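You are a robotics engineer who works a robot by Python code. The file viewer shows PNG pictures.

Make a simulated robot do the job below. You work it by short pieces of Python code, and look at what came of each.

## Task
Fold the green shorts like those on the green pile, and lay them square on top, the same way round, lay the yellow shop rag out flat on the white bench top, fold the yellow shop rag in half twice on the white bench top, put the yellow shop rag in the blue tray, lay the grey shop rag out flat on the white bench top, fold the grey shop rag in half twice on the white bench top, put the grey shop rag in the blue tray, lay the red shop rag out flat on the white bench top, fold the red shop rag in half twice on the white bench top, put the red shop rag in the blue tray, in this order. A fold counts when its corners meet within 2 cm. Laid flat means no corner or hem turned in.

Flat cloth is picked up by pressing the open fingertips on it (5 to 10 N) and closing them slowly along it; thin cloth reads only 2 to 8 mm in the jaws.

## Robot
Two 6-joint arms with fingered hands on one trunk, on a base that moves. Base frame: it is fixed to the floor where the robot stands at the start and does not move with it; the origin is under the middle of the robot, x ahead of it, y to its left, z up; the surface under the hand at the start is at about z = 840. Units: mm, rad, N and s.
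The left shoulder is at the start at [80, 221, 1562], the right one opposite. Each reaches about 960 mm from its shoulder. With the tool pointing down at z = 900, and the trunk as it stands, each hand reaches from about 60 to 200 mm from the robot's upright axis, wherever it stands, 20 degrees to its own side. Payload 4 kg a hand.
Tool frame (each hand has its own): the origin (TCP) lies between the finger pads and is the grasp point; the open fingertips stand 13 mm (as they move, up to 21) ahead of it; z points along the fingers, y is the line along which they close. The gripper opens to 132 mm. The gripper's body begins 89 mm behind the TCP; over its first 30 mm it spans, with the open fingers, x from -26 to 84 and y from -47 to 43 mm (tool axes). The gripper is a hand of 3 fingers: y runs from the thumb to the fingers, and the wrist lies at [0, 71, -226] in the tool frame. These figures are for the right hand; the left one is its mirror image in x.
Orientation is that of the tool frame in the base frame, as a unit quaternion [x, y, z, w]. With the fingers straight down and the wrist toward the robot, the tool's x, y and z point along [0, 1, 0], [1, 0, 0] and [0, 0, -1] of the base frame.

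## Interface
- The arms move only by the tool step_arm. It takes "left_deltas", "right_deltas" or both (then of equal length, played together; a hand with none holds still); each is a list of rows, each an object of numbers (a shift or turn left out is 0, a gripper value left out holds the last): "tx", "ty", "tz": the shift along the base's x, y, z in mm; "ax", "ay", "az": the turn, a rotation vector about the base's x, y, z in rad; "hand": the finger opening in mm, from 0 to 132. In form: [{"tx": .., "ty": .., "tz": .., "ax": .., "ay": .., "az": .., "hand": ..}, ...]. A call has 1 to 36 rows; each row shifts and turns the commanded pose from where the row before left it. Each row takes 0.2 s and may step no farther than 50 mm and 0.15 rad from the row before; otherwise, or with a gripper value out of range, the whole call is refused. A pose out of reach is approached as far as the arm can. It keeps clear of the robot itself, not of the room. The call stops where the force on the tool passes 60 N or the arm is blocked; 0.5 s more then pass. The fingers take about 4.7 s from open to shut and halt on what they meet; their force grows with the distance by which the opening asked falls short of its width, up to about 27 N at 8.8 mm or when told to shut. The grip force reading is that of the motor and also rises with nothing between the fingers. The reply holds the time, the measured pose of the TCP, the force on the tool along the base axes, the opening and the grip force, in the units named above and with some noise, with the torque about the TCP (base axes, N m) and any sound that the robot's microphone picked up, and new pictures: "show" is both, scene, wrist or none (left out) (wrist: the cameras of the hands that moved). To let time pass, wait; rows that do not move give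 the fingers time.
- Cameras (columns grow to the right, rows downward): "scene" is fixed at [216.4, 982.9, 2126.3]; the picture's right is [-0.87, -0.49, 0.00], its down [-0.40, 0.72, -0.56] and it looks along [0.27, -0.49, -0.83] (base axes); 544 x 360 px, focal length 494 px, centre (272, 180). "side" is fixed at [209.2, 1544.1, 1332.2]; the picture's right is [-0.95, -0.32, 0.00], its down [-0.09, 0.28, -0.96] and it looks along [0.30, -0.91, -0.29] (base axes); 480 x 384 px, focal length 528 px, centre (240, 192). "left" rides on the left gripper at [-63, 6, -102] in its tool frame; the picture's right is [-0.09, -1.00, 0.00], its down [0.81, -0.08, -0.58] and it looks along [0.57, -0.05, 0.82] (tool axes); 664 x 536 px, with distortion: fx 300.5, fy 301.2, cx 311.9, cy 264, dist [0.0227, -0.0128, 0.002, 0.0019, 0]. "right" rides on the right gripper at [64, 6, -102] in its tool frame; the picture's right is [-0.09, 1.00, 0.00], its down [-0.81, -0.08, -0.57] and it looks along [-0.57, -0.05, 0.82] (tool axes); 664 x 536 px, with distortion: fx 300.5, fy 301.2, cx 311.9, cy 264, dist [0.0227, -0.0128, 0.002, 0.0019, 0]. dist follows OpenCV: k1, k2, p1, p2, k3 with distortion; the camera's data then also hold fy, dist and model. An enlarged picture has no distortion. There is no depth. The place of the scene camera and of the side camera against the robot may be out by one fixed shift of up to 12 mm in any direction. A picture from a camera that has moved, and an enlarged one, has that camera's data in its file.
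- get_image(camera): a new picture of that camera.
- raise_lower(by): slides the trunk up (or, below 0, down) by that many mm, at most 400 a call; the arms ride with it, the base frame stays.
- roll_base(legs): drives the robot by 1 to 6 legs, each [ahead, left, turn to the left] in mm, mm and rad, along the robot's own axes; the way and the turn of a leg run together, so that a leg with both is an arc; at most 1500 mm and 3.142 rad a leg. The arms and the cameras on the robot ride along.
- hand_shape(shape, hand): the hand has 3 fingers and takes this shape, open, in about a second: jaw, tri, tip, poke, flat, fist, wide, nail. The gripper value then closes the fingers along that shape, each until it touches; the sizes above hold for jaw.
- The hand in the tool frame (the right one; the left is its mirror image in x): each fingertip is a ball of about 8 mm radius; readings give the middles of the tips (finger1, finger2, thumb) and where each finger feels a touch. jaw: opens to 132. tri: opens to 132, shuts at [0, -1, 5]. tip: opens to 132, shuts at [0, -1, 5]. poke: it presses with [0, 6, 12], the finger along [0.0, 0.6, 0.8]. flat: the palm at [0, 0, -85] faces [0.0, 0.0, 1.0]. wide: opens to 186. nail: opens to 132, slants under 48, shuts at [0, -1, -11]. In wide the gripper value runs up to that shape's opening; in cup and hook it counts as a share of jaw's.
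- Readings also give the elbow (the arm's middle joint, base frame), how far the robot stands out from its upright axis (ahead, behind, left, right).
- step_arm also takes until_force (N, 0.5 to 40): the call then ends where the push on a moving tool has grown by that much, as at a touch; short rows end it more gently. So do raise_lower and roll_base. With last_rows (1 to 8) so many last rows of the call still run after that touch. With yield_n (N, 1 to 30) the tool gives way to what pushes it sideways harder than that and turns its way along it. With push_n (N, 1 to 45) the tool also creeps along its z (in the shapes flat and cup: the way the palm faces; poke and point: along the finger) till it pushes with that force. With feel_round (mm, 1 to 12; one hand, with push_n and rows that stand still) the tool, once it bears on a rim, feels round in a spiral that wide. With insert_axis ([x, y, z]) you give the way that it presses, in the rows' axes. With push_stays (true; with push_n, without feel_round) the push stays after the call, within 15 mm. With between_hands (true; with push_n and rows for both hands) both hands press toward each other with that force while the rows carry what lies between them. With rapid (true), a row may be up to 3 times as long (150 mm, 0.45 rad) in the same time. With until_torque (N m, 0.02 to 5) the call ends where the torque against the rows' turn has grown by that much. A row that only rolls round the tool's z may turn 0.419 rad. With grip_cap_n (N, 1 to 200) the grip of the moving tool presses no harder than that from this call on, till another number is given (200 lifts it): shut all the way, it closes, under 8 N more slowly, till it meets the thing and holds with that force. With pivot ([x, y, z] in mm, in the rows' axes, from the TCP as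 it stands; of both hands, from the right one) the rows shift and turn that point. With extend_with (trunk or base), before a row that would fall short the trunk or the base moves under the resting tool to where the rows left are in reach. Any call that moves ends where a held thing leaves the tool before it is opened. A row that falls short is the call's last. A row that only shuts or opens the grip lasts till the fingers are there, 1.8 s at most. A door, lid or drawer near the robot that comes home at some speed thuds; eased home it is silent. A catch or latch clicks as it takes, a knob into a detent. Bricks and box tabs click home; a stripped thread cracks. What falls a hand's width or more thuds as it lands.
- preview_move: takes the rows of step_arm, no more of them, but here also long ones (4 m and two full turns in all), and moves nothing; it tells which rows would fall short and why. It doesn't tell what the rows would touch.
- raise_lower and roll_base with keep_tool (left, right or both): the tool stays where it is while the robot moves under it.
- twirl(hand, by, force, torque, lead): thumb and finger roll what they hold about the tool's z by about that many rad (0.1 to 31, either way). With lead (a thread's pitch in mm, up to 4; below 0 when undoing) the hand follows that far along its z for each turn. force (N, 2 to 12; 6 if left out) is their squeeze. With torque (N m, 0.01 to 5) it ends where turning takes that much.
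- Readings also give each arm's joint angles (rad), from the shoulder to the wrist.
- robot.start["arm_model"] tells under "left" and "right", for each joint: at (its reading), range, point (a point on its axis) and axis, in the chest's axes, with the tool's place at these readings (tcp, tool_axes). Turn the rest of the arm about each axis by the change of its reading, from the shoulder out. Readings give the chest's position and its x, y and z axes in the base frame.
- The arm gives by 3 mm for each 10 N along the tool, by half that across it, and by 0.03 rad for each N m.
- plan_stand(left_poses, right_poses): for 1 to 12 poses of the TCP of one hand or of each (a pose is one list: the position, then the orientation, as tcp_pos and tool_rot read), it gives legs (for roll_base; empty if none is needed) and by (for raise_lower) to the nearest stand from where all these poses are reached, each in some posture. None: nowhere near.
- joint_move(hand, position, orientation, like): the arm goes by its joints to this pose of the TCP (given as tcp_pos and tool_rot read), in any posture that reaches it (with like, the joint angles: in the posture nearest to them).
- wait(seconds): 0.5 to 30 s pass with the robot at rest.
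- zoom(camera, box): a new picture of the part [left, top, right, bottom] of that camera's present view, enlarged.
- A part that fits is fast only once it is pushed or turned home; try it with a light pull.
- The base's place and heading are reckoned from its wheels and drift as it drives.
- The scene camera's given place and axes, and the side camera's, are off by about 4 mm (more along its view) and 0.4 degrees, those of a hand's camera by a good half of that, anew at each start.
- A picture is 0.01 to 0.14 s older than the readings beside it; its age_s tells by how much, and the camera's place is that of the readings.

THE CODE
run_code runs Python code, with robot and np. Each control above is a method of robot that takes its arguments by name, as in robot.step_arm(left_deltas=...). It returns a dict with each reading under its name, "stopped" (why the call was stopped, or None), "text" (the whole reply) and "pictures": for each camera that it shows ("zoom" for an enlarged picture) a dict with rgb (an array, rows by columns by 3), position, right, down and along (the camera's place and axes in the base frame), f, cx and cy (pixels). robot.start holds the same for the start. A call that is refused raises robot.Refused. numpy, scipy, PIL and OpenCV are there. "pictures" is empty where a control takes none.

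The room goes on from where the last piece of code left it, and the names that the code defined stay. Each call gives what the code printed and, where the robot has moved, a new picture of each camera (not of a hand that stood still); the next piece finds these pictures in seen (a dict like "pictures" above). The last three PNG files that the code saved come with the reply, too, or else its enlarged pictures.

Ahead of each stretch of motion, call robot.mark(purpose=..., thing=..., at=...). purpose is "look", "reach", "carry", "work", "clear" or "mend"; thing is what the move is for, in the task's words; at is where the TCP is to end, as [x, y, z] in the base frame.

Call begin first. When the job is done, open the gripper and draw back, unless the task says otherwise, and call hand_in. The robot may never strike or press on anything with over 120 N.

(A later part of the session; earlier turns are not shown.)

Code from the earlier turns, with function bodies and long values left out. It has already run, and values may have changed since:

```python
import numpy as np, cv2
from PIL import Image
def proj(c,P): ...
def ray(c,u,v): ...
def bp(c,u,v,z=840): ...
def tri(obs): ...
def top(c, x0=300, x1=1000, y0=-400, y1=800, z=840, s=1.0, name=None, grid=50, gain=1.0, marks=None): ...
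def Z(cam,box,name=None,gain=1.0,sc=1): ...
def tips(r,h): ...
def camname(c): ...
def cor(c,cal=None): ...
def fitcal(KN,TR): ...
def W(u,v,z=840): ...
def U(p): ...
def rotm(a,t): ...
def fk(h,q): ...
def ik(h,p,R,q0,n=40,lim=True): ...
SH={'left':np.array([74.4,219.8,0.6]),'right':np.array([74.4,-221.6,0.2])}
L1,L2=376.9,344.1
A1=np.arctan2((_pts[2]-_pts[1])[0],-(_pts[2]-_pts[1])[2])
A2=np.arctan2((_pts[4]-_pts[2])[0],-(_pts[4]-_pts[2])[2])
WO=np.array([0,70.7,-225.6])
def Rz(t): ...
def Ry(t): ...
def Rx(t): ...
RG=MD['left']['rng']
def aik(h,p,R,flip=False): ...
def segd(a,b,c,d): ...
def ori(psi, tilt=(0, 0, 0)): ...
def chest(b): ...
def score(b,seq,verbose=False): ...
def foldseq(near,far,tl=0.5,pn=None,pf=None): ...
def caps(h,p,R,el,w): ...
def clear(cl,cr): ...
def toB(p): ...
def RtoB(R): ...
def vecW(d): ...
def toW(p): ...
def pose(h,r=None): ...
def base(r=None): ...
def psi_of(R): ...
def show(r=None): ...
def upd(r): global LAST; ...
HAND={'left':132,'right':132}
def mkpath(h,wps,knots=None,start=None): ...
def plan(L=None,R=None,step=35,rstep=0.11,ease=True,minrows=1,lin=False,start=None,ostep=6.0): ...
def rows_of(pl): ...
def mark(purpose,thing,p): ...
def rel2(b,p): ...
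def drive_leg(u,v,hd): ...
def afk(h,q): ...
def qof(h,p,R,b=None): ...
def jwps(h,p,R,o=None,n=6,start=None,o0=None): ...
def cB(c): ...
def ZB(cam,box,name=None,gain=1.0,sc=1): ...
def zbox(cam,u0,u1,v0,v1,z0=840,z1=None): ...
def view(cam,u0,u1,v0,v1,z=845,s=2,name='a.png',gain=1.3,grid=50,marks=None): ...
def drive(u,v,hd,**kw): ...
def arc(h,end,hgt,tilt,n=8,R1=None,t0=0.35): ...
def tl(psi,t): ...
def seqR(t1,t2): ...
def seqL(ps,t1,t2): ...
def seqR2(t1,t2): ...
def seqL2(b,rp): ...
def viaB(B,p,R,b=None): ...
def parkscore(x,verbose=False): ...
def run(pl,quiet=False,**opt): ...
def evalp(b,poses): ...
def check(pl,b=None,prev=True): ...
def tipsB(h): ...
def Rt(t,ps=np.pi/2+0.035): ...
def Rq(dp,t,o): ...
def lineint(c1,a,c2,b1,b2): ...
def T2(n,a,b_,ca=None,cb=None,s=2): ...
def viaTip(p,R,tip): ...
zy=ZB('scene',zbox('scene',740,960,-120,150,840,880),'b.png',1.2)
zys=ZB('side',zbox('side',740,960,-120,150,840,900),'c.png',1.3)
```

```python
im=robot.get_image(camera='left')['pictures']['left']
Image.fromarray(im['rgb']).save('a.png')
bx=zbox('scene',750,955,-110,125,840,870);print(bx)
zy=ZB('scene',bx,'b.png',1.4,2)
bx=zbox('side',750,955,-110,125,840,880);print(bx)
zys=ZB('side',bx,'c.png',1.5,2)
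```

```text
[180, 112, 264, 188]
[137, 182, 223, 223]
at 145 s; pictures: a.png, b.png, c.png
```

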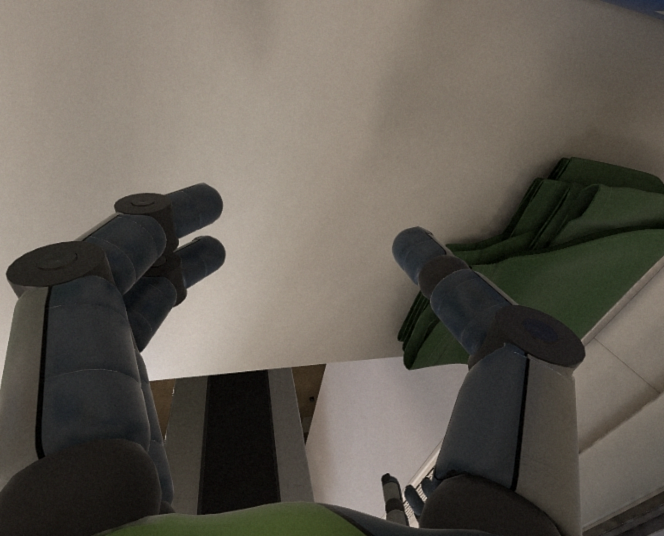

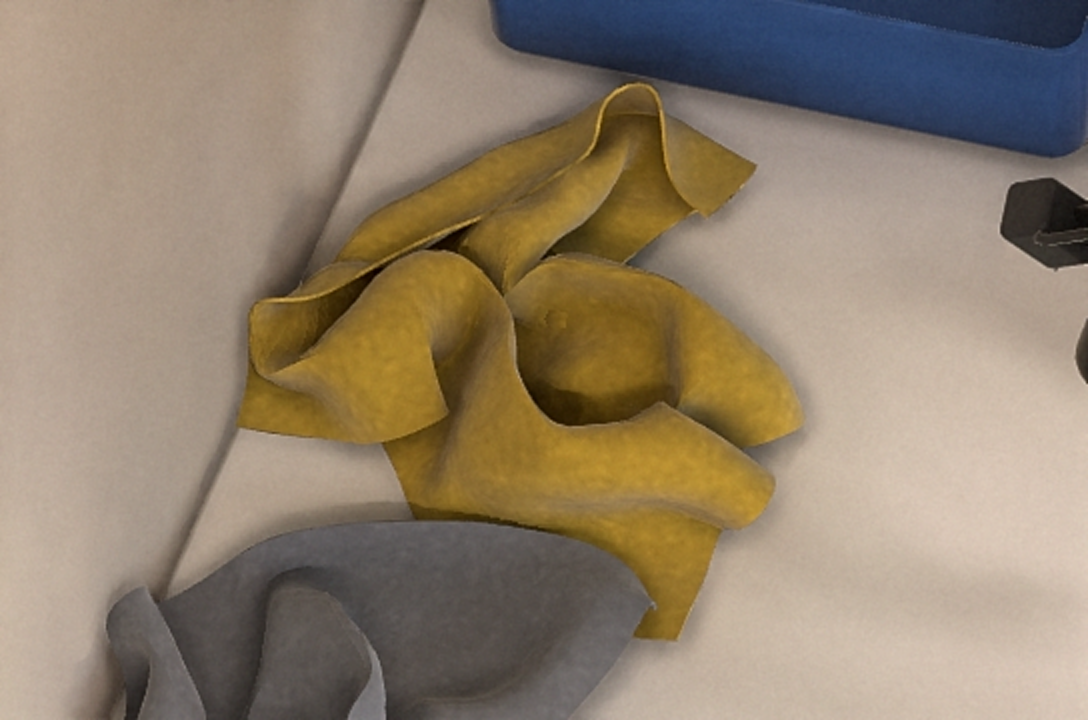

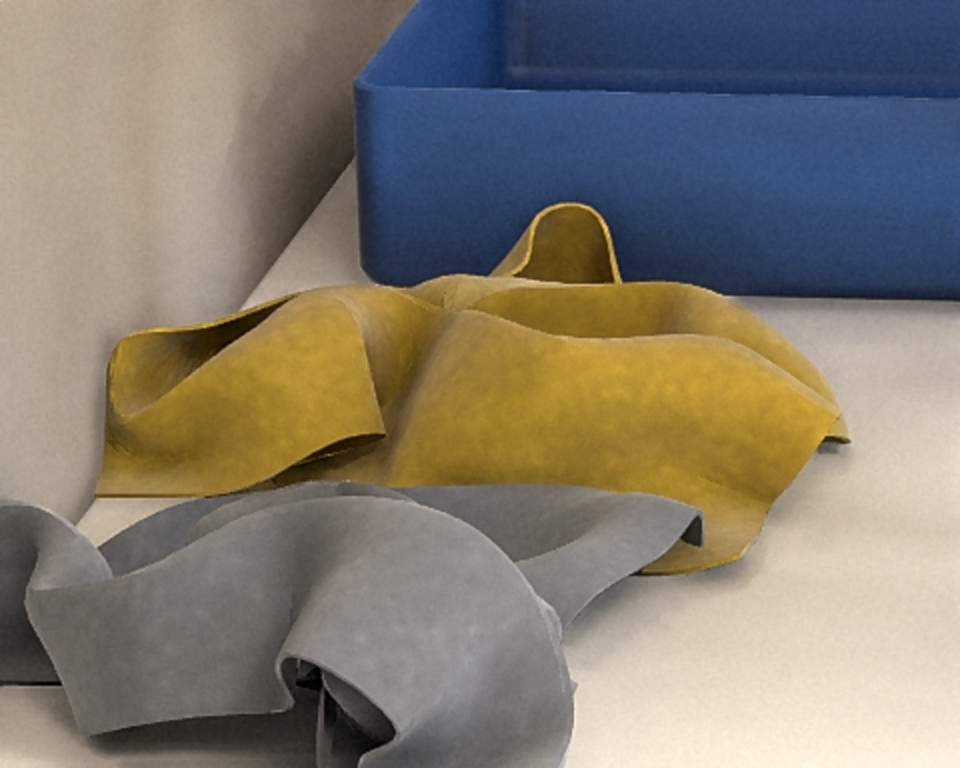

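```python
print(RG)
for n,a,b in [('arch',(840,415),(775,485)),('peak',(735,340),(665,403)),('lobe2',(850,440),(803,425)),('A',(745,558),(678,640)),('W',(96,495),(240,428)),('Z',(385,434),(447,415)),('archC',(572,204),(635,85)),('gtip',(703,545),(652,607)),('ridge2',(690,285),(680,283))]:
    print(n,tri([(zys,a[0]/2,a[1]/2),(zy,b[0]/2,b[1]/2)]))
top(zy,740,900,-40,130,z=860,s=5,name='a.png',gain=1.5,grid=20);
```

```text
[[-1.8675   1.8675 ]
 [-1.15192  2.16421]
 [ 0.03491  2.56563]
 [-2.86234  2.86234]
 [-2.00713  2.00713]
 [-3.00197  3.00197]]
arch (array([763.1,  51.4, 865.3]), [0.2, 0.2])
peak (array([797. ,  40.3, 882. ]), [6.0, 6.0])
lobe2 (array([765.6,  11.6, 845.2]), [0.1, 0.1])
A (array([780.5, 106.8, 846.7]), [0.4, 0.4])
W (array([952.1,  56.9, 840.6]), [0.5, 0.5])
Z (array([880.6,  43.7, 854.5]), [0.1, 0.1])
archC (array([854.8, -93.5, 875.8]), [0.0, 0.0])
gtip (array([792.5,  95.9, 845.8]), [0.6, 0.6])
ridge2 (array([811.8, -11.3, 879.3]), [1.7, 1.7])
at 145 s; pictures: a.png
```

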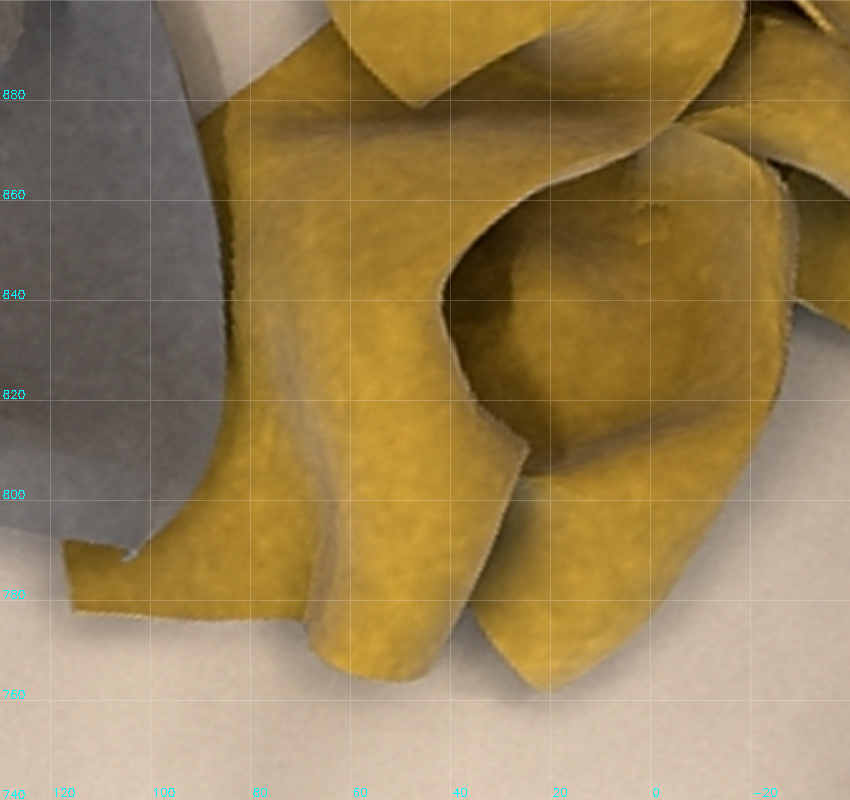

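```python
print(L1,L2,WO,SH,A1,A2)
def O(psi,t=0,al=0): return ori(psi,(t*np.sin(al),-t*np.cos(al),0))
def lay(uc,vc,z,t,ps=2.5,w=105,al=0.35,hd=0.0):
    d=Rz(hd)@np.array([0,w,0]);c=np.array([uc,vc,z],float)
    return {'left':(c+d,O(ps+hd,t,-al+hd)),'right':(c-d,O(-ps+hd,t,al+hd))}
for bu in (40,80,120,160):
  for zt in (1500,1562):
    b=(bu,130,0,zt)
    g=max((round(score(b,[{'left':(np.array([782,54,861.]),O(np.pi/2,t,0))}]),2),t) for t in (0.3,0.5,0.7,0.85))
    s1=max((round(score(b,[lay(760,130,1100,t,ps)]),2),t,ps) for t in (0.2,0.4,0.6,0.8) for ps in (2.4,2.6,2.8))
    s2=[max((round(score(b,[lay(450,130,865,t,ps)]),2),t,ps) for ps in (2.4,2.6,2.8)) for t in (0.3,0.5,0.7)]
    print(b,'grasp',g,'start',s1,'end',s2)
```

```text
376.9 344.1 [   0.    70.7 -225.6] {'left': array([ 74.4, 219.8,   0.6]), 'right': array([  74.4, -221.6,    0.2])} 0.1043246342549709 -0.10719526987586682
(40, 130, 0, 1500) grasp (np.float64(-0.14), 0.85) start (0.79, 0.8, 2.6) end [(np.float64(0.45), 0.3, 2.4), (np.float64(0.47), 0.5, 2.6), (np.float64(0.46), 0.7, 2.6)]
(40, 130, 0, 1562) grasp (np.float64(-0.56), 0.85) start (0.79, 0.8, 2.6) end [(np.float64(0.5), 0.3, 2.6), (np.float64(0.47), 0.5, 2.6), (np.float64(0.4), 0.7, 2.4)]
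(80, 130, 0, 1500) grasp (np.float64(0.13), 0.85) start (np.float64(0.79), 0.8, 2.4) end [(np.float64(0.48), 0.3, 2.4), (np.float64(0.58), 0.5, 2.6), (np.float64(0.46), 0.7, 2.4)]
(80, 130, 0, 1562) grasp (np.float64(-0.29), 0.7) start (0.79, 0.8, 2.6) end [(np.float64(0.53), 0.3, 2.6), (np.float64(0.53), 0.5, 2.6), (np.float64(0.42), 0.7, 2.4)]
(120, 130, 0, 1500) grasp (np.float64(0.4), 0.7) start (np.float64(0.66), 0.8, 2.4) end [(np.float64(0.56), 0.3, 2.4), (np.float64(0.5), 0.5, 2.4), (np.float64(0.48), 0.7, 2.4)]
(120, 130, 0, 1562) grasp (np.float64(-0.04), 0.7) start (0.79, 0.8, 2.6) end [(np.float64(0.56), 0.3, 2.4), (np.float64(0.58), 0.5, 2.8), (np.float64(0.39), 0.7, 2.4)]
(160, 130, 0, 1500) grasp (np.float64(0.65), 0.7) start (np.float64(0.55), 0.8, 2.4) end [(np.float64(0.47), 0.3, 2.8), (np.float64(0.42), 0.5, 2.8), (np.float64(0.42), 0.7, 2.8)]
(160, 130, 0, 1562) grasp (np.float64(0.19), 0.7) start (np.float64(0.7), 0.8, 2.6) end [(np.float64(0.54), 0.3, 2.8), (np.float64(0.51), 0.5, 2.8), (np.float64(0.53), 0.7, 2.8)]
at 145 s; pictures: none, as the robot has not moved
```

```python
def best(b,h,p,psis,ts,als):
    return max((round(float(score(b,[{h:(np.array(p,float),O(ps,t,al))}])),2),ps,t,al) for ps in psis for t in ts for al in als)
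for b in [(175,135,0,1562),(175,135,0,1525),(190,135,0,1540)]:
    print(b)
    print(' grasp',[best(b,'left',(782,54,861),[1.57],[t],[0,-0.4]) for t in (0.35,0.5,0.7)])
    print(' hold',[best(b,'left',(620,150,1170),[ps],[t],[0,-0.5,-1]) for t in (0.3,0.6,0.9) for ps in (1.57,2.3)])
    print(' clampR',[best(b,'right',(600,40,980),[ps],[0.9],[0.5,1.0,1.5]) for ps in (-1.5,-2,-2.5,-3,3)])
    print(' tray',[best(b,'right',(818,-232,870),[-1.57,-2,-2.5],[t],[0,-0.4]) for t in (0.3,0.5,0.7)])
    print(' red',[best(b,'left',(855,395,880),[1.57,2,2.5],[t],[0,-0.4]) for t in (0.3,0.5,0.7)])
    print(' end',[max((round(float(score(b,[lay(450,135,865,t,ps)])),2),t,ps) for ps in (2.4,2.6,2.8)) for t in (0.3,0.5,0.7,0.9)])
    print(' mid',[max((round(float(score(b,[lay(uu,135,853,0,ps,w=85)])),2),ps) for ps in (2.6,2.8,3.0,3.14)) for uu in (500,580,660)],[round(float(score(b,[lay(uu,135,853,0,3.14,w=85)])),2) for uu in (500,580,660)])
```

```text
(175, 135, 0, 1562)
 grasp [(0.14, 1.57, 0.35, 0), (0.23, 1.57, 0.5, 0), (0.26, 1.57, 0.7, 0)]
 hold [(0.32, 1.57, 0.3, -0.5), (0.25, 2.3, 0.3, -1), (0.36, 1.57, 0.6, -1), (0.26, 2.3, 0.6, -1), (0.44, 1.57, 0.9, -1), (0.36, 2.3, 0.9, -1)]
 clampR [(0.36, -1.5, 0.9, 1.0), (0.46, -2, 0.9, 1.5), (0.57, -2.5, 0.9, 1.5), (0.35, -3, 0.9, 1.5), (0.62, 3, 0.9, 0.5)]
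 tray [(0.37, -2.5, 0.3, -0.4), (0.45, -2.5, 0.5, -0.4), (0.43, -2, 0.7, -0.4)]
 red [(0.31, 2.5, 0.3, 0), (0.36, 2.5, 0.5, 0), (0.29, 2.5, 0.7, 0)]
 end [(0.51, 0.3, 2.8), (0.49, 0.5, 2.8), (0.51, 0.7, 2.8), (0.48, 0.9, 2.4)]
 mid [(0.37, 3.0), (0.33, 3.14), (0.33, 3.14)] [0.33, 0.33, 0.33]
(175, 135, 0, 1525)
 grasp [(0.39, 1.57, 0.35, 0), (0.5, 1.57, 0.5, 0), (0.54, 1.57, 0.7, 0)]
 hold [(0.26, 1.57, 0.3, -0.5), (0.19, 2.3, 0.3, -1), (0.29, 1.57, 0.6, -1), (0.19, 2.3, 0.6, -1), (0.35, 1.57, 0.9, -1), (0.27, 2.3, 0.9, -1)]
 clampR [(0.35, -1.5, 0.9, 1.0), (0.46, -2, 0.9, 1.5), (0.51, -2.5, 0.9, 1.5), (0.23, -3, 0.9, 1.5), (0.58, 3, 0.9, 0.5)]
 tray [(0.63, -2.5, 0.3, -0.4), (0.73, -2.5, 0.5, -0.4), (0.71, -2, 0.7, -0.4)]
 red [(0.57, 2.5, 0.3, 0), (0.63, 2.5, 0.5, 0), (0.57, 2.5, 0.7, 0)]
 end [(0.46, 0.3, 2.8), (0.43, 0.5, 2.8), (0.45, 0.7, 2.8), (0.45, 0.9, 2.4)]
 mid [(0.37, 3.0), (0.33, 3.14), (0.33, 3.14)] [0.33, 0.33, 0.33]
(190, 135, 0, 1540)
 grasp [(0.39, 1.57, 0.35, 0), (0.48, 1.57, 0.5, 0), (0.51, 1.57, 0.7, 0)]
 hold [(0.28, 1.57, 0.3, -1), (0.19, 2.3, 0.3, -1), (0.28, 1.57, 0.6, -1), (0.18, 2.3, 0.6, -1), (0.35, 1.57, 0.9, -1), (0.27, 2.3, 0.9, -1)]
 clampR [(0.34, -1.5, 0.9, 1.0), (0.44, -2, 0.9, 1.5), (0.45, -2.5, 0.9, 1.5), (0.3, -3, 0.9, 1.5), (0.56, 3, 0.9, 0.5)]
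 tray [(0.62, -2.5, 0.3, -0.4), (0.71, -2.5, 0.5, -0.4), (0.69, -2, 0.7, -0.4)]
 red [(0.57, 2.5, 0.3, 0), (0.62, 2.5, 0.5, 0), (0.55, 2.5, 0.7, 0)]
 end [(0.46, 0.3, 2.8), (0.44, 0.5, 2.8), (0.42, 0.7, 2.4), (-0.21, 0.9, 2.8)]
 mid [(0.37, 3.0), (0.34, 3.0), (0.33, 3.14)] [0.33, 0.33, 0.33]
at 145 s; pictures: none, as the robot has not moved
```

```python
Rg=O(np.pi/2,0.4,0);G=np.array([783,54,861.])
mark('reach','yellow shop rag',G)
drive(180,135,0.0)
upd(robot.raise_lower(by=-27));show()
pre=G-Rg[:,2]*55
pl=plan(L=[(pre,Rg,42)]);check(pl)
```

```text
t 147.3 stopped None base [ 180.14  136.24    0.   1562.  ]
left [631.1 209.7 950.4] psi 1.8 z [ 0.04 -0.2  -0.98] F [-1.   2.9 -6.1] open 70.4 grip 0.0 q [-0.1  -0.09  1.68  0.87 -1.34  1.81]
right [356.2   6.4 958.1] psi -2.1 z [ 0.    0.01 -1.  ] F [-3.1 -0.7  1.4] open 50.6 grip 0.1 q [-0.44 -0.87  2.23  0.52 -0.82  2.3 ]
t 148.2 stopped None base [ 181.18  136.28    0.   1534.7 ]
left [631.4 209.4 923.9] psi 1.8 z [ 0.04 -0.2  -0.98] F [-1.5  2.8 -4.3] open 70.4 grip 0.0 q [-0.1  -0.09  1.69  0.87 -1.34  1.81]
right [356.5   6.2 931. ] psi -2.1 z [ 0.    0.01 -1.  ] F [-3.4 -0.3  1.8] open 50.6 grip 0.0 q [-0.44 -0.87  2.23  0.52 -0.82  2.3 ]
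rows 8 margin(row,joint) {'left': (0.67, 0, 4)} clear (175, 8)
every row is in reach
at 148 s; pictures: scene, right, left, side
```

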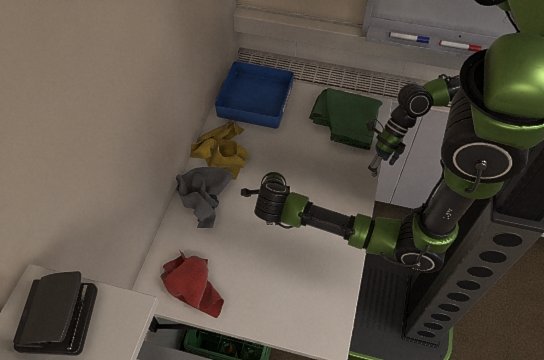

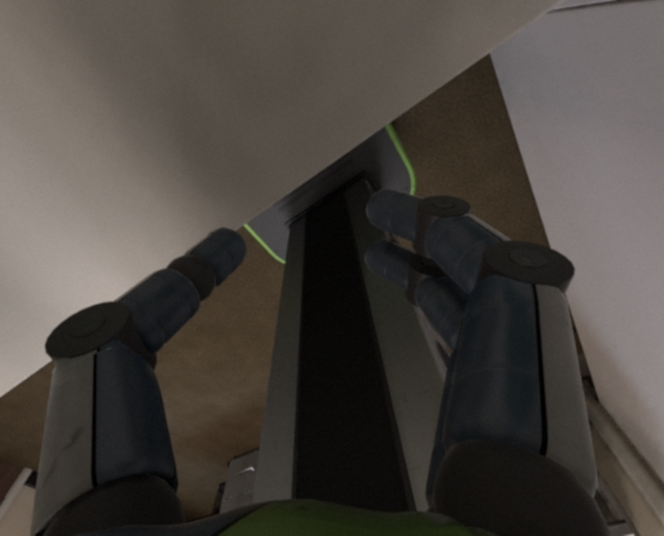

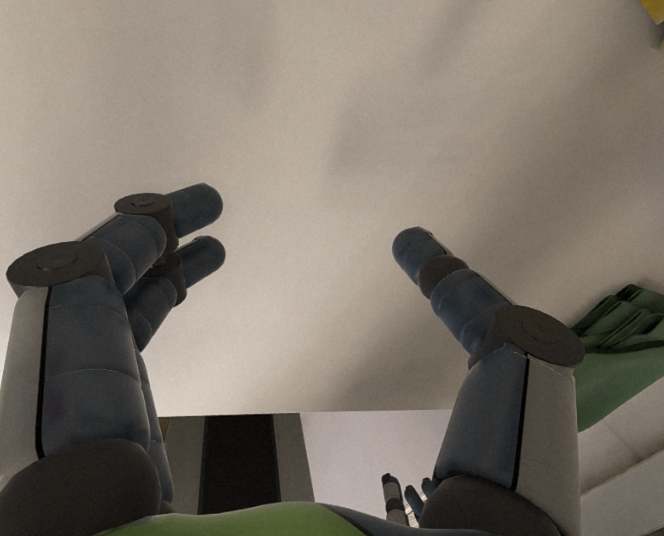

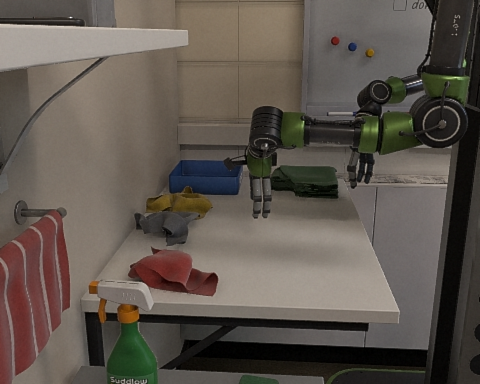

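```python
run(pl)
def tipcheck(h,names=('a.png','b.png'),m=45):
    T=np.array(tipsB(h));c=T.mean(0);out=[]
    for cam,nm in zip(('side','scene'),names):
        z=ZB(cam,zbox(cam,c[0]-m,c[0]+m,c[1]-m-15,c[1]+m+15,c[2]-m,c[2]+m))
        im=np.clip(cv2.resize(z['rgb'],None,fx=2,fy=2,interpolation=cv2.INTER_CUBIC)*1.5,0,255).astype(np.uint8)
        for t in T:
            q=proj(z,t)*2;r=8*z['f']/np.linalg.norm(t-z['position'])*2
            cv2.circle(im,(int(q[0]),int(q[1])),int(r),(255,0,255),1)
        Image.fromarray(im).save(nm);out.append(z)
    return out
za,zb=tipcheck('left')
cl=cB(robot.get_image(camera='left')['pictures']['left'])
im=np.clip(cl['rgb']*1.3,0,255).astype(np.uint8)
for p_ in [(763.1,51.4,865.3),(780.5,106.8,846.7),(765.6,11.6,845.2),(792.5,95.9,845.8),(880.6,43.7,854.5)]:
    q=proj(cl,np.array(p_));cv2.drawMarker(im,(int(q[0]),int(q[1])),(255,0,255),cv2.MARKER_CROSS,9,1)
Image.fromarray(cv2.resize(im,None,fx=1.6,fy=1.6)).save('c.png')
```

```text
t 150.4 stopped None base [ 181.57  136.18    0.   1535.2 ]
left [761.8  53.2 910.4] psi 1.57 z [ 0.39 -0.   -0.92] F [-0.2  2.  -4.8] open 40.9 grip 0.1 q [-0.52  0.27  1.22  0.56 -0.89  1.72]
right [356.7   6.2 930.6] psi -2.1 z [ 0.    0.01 -1.  ] F [-3.1  0.1  1.1] open 50.6 grip 0.0 q [-0.45 -0.87  2.23  0.52 -0.82  2.3 ]
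  | left joints allow a turn about the tool's z of: [5.236, -0.698]
at 150 s; pictures: scene, left, side, a.png, b.png, c.png
```

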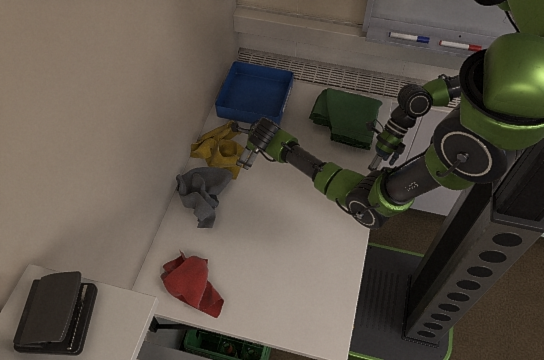

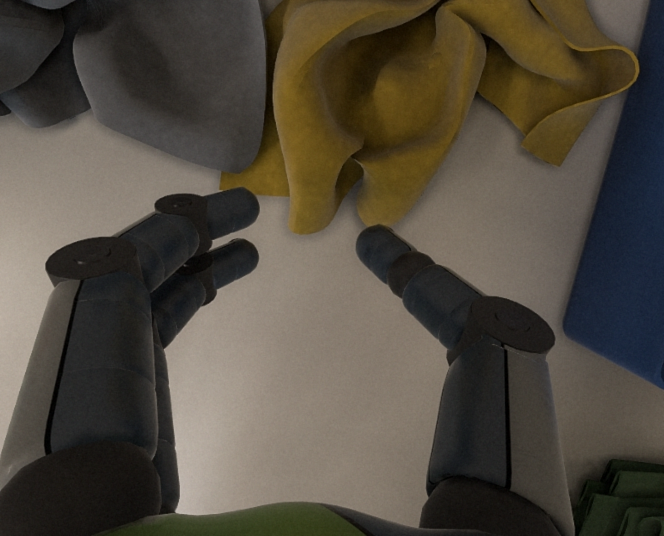

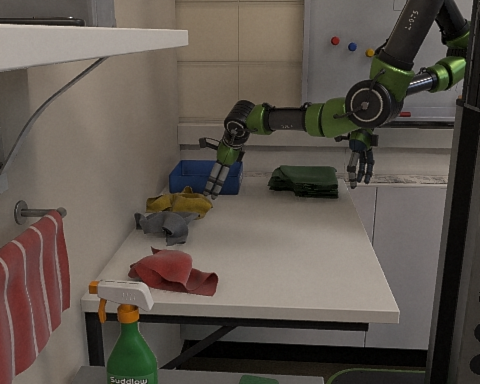

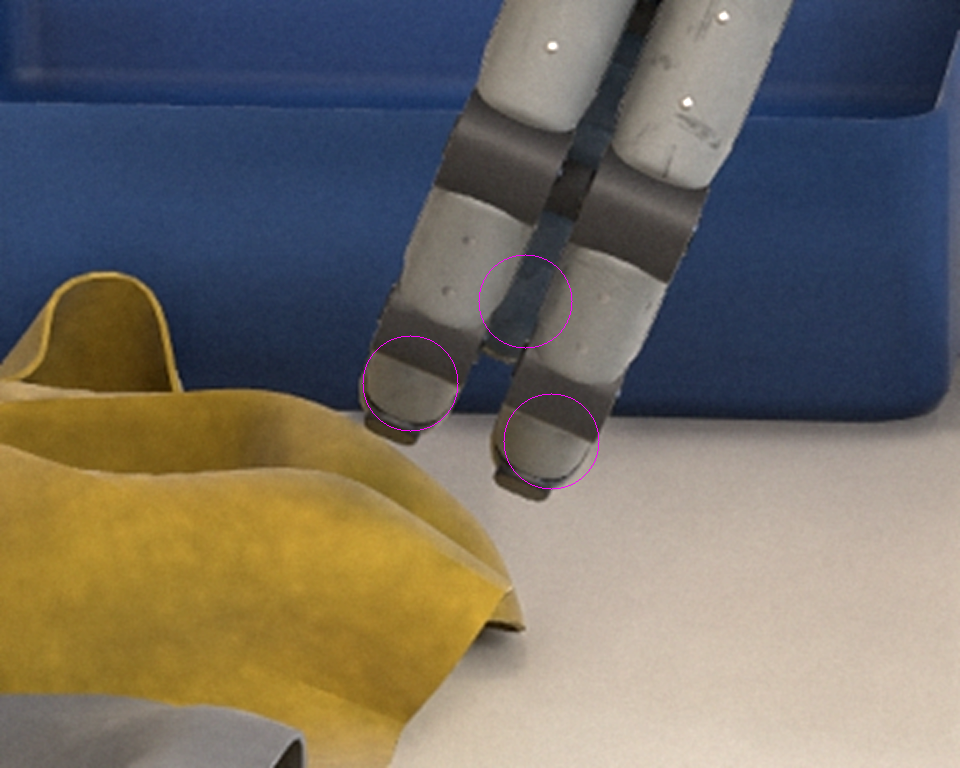

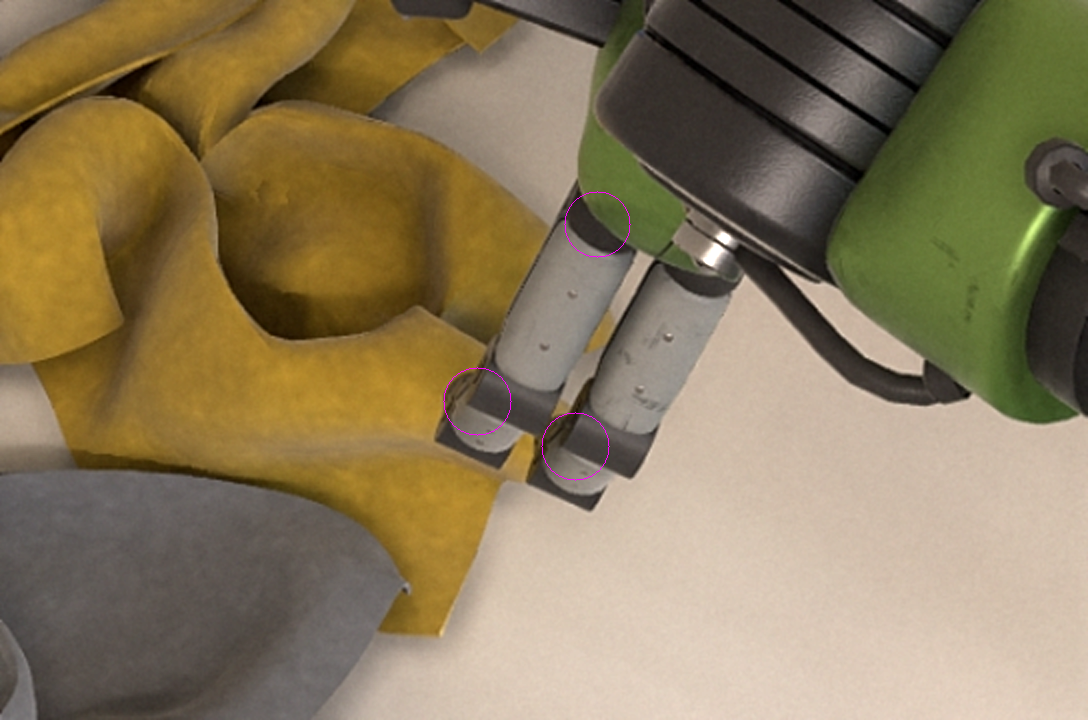

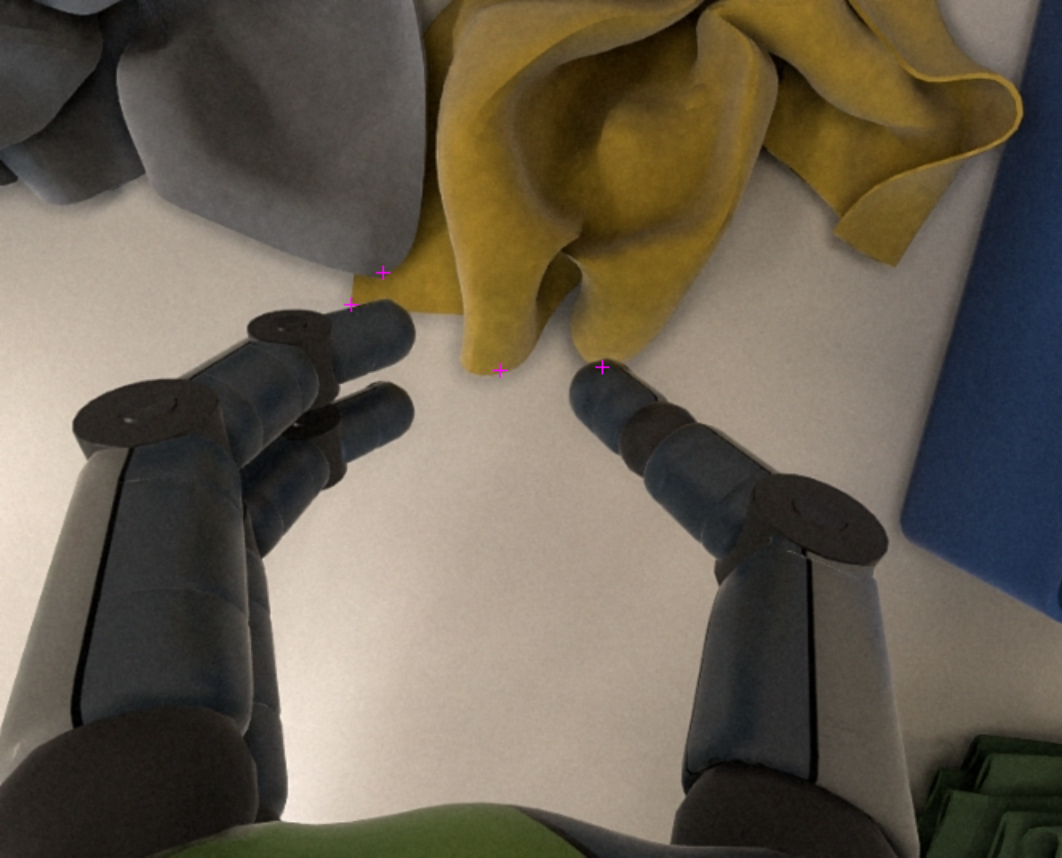

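```python
pl=plan(L=[(np.array([784,53,860.5]),Rg,None)],step=20)
run(pl,quiet=True)
r=upd(robot.step_arm(left_deltas=[{'hand':0},{},{},{}],grip_cap_n=4));HAND['left']=0;show();print(r['text'][:900])
za,zb=tipcheck('left')
```

```text
t 154.6 stopped None base [ 181.76  136.13    0.   1535.2 ]
left [784.1  53.7 860.8] psi 1.56 z [ 0.39 -0.   -0.92] F [ 0.7  1.7 -4.5] open 0.0 grip 2.5 q [-0.49  0.38  0.9   0.69 -0.74  1.52]
right [356.8   6.2 930.5] psi -2.1 z [ 0.    0.01 -1.  ] F [-3.1 -0.5  0.9] open 50.6 grip 0.0 q [-0.45 -0.87  2.23  0.52 -0.82  2.3 ]
  | left_touch: [-, [15.7, 2.7, 15.5], -]
  | left joints allow a turn about the tool's z of: [1.222, -0.524]
time: 154.6
left_tcp_pos: [750.0, 249.9, 860.8]
left_tool_rot: [-0.12, 0.972, 0.025, 0.199]
left_wrist_force: [0.3, 1.8, -4.5]
left_mean force: [-0.44, 2.1, -5.14]
left_torque: [-0.21, -0.34, -0.08]
left_opening: 0.0
left_gripper_force: 2.5
left_shape: jaw
left_fingertips: [[-11.6, 5.2, 6.1], [12.1, 4.3, 6.1], [-0.1, -10.1, 5.0]]
left_touch: [-, [15.7, 2.7, 15.5], -]
left_joint angles: [-0.492, 0.384, 0.0, 0.902, 0.693, -0.735, 1.515]
left_elbow: [337.0, 373.0, 1202.0]
right_tcp_pos: [348.0, 97.5, 930.5]
right_tool_rot: [0.99, -0.14, 0.0, -0.003]
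right_wrist_force: [-2.9, -1.3, 0.9]
right_mean force: [-3.02, -1.14, 0.95]
right_torque: [0.16, -0.32, -0.07]
right_opening: 50.6
right_gripper_force: 0.0
right_shape: jaw
right_fingertips: [[11.5, 33.6, 5.2], [-11.9, 32.8, 5.7], [0.4, -33.9, 4.3]]
right_joint angles: [-0.449, -0.867, 0.0, 2.231, 0.515, -0.819, 2.3]
right_elbow: [77.0, -182.0,
at 155 s; pictures: scene, left, side, a.png, b.png
```

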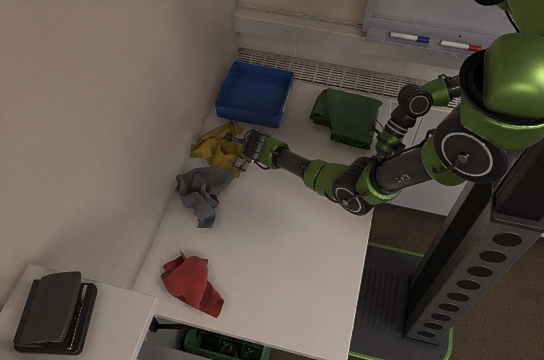

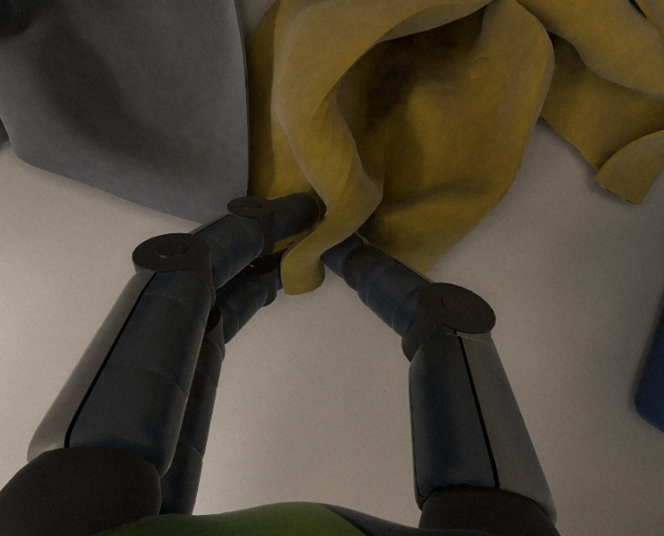

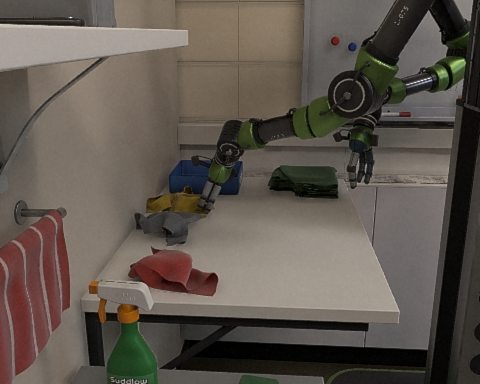

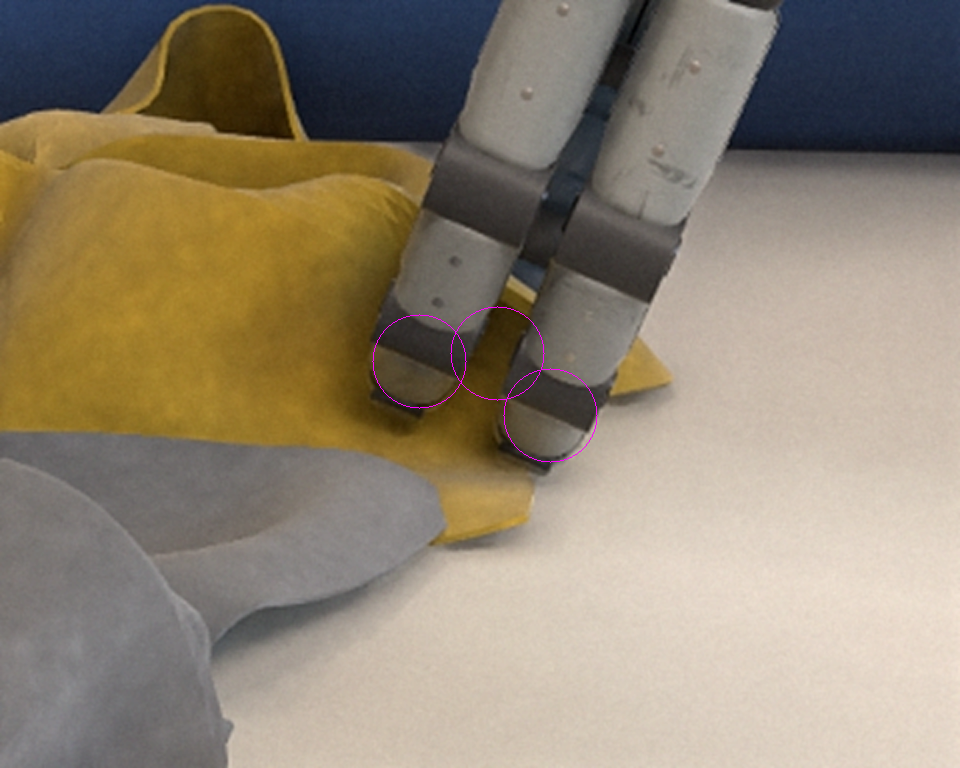

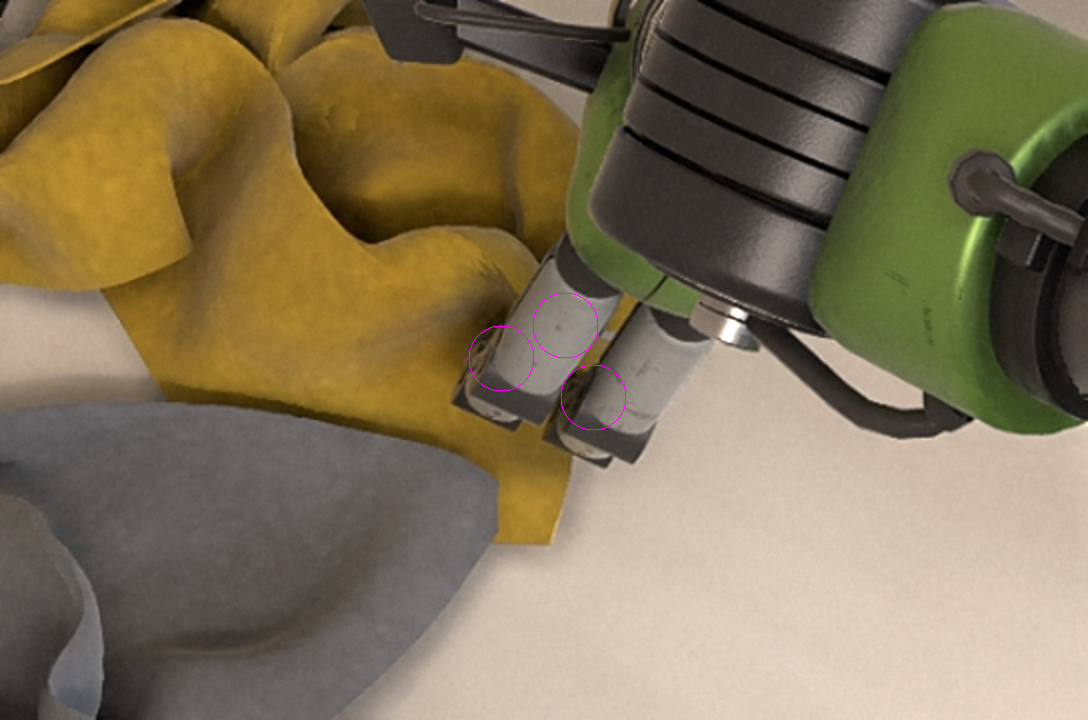

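```python
Hp=np.array([620,120,1150.]);Rh=O(np.pi/2,0.6,-0.3)
mark('carry','yellow shop rag',Hp)
pl=plan(L=[(np.array([745,48,872.]),Rg,None),(np.array([700,52,960.]),O(np.pi/2,0.47,-0.1),None),(np.array([660,80,1070.]),O(np.pi/2,0.54,-0.2),None),(Hp,Rh,None)],step=30)
if check(pl): run(pl)
za=ZB('side',zbox('side',480,800,0,250,840,1190),'a.png',1.4,2)
zb=ZB('scene',zbox('scene',480,800,-50,250,840,1190),'b.png',1.4,2)
```

```text
rows 14 margin(row,joint) {'left': (0.22, 14, 2)} clear (159, 4)
every row is in reach
t 157.9 stopped None base [ 180.68  136.72    0.   1535.2 ]
left [ 618.9  120.6 1150.4] psi 1.52 z [ 0.54 -0.17 -0.82] F [ 1.4  2.  -5.7] open 0.0 grip 4.3 q [-0.5  -0.18  2.36  0.53 -1.3   1.95]
right [356.2   6.5 931.2] psi -2.1 z [ 0.    0.01 -1.  ] F [-3.3 -0.5  0.9] open 50.6 grip 0.0 q [-0.45 -0.87  2.23  0.52 -0.82  2.3 ]
  | left joints allow a turn about the tool's z of: [0.873, -0.698]
at 159 s; pictures: scene, left, side, a.png, b.png
```

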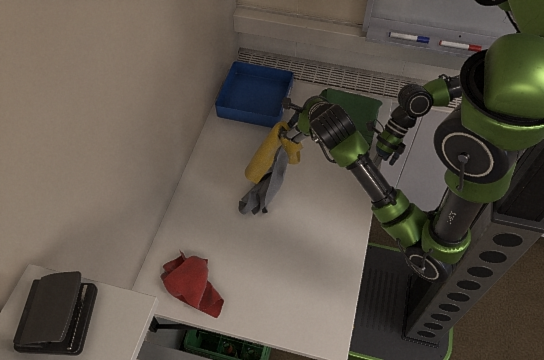

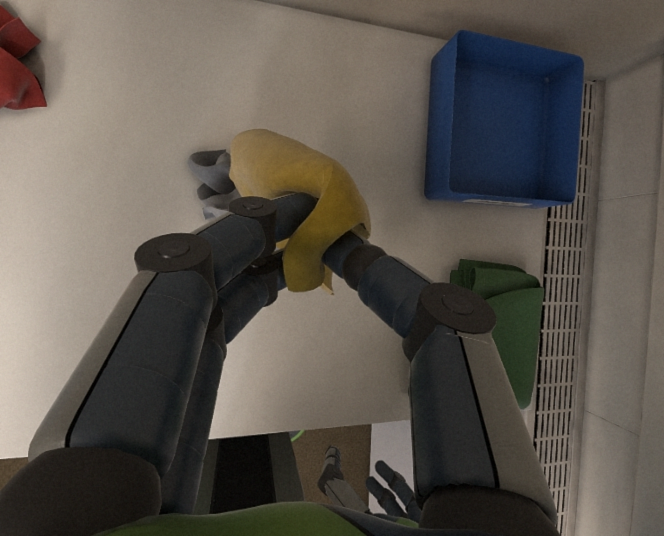

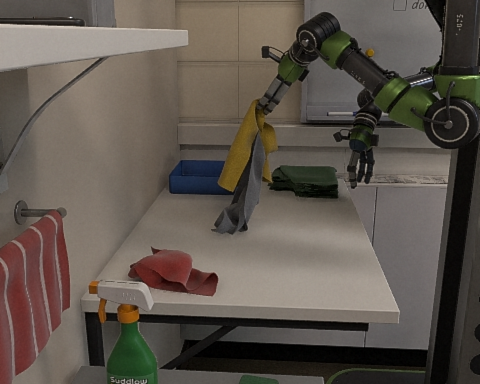

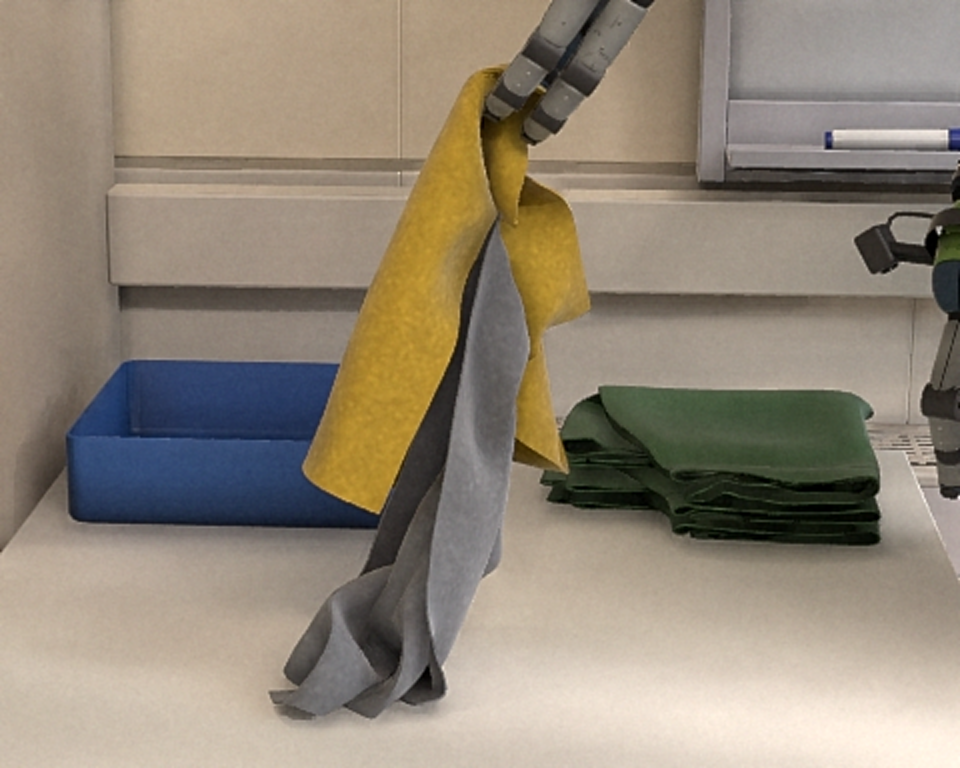

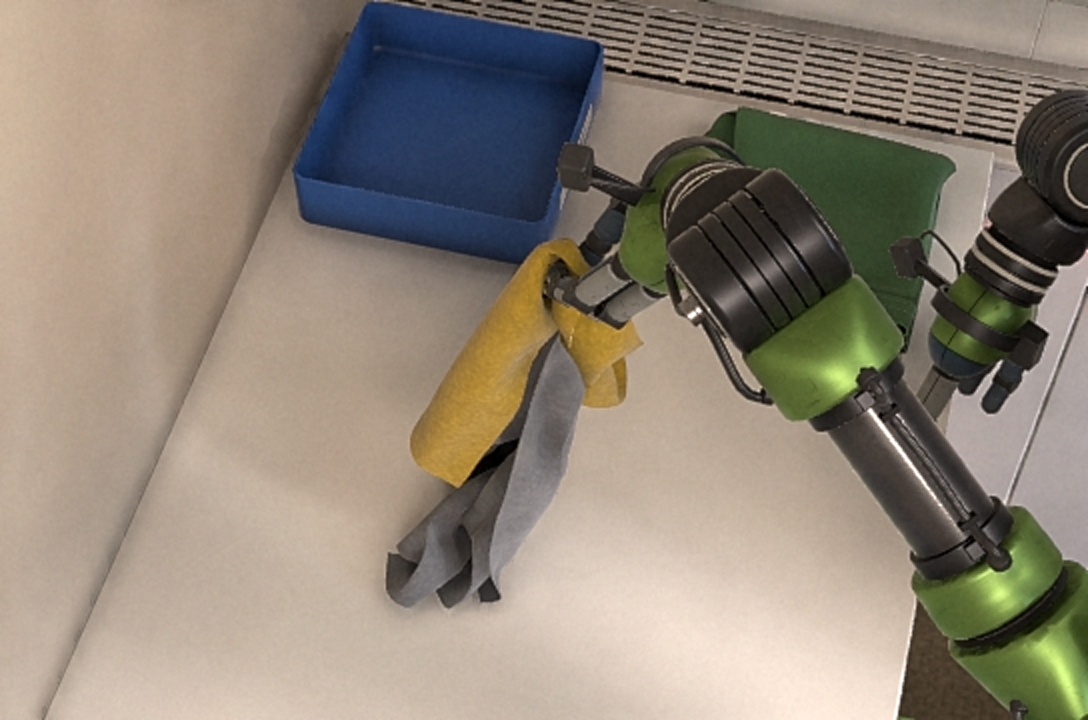

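```python
zc=ZB('side',zbox('side',580,660,100,160,1040,1140),'a.png',1.4,2)
zd=ZB('scene',zbox('scene',570,670,80,180,1040,1140),'b.png',1.4,2)
im=robot.get_image(camera='right')['pictures']['right'];Image.fromarray(im['rgb']).save('c.png')
```

```text
at 161 s; pictures: a.png, b.png, c.png
```

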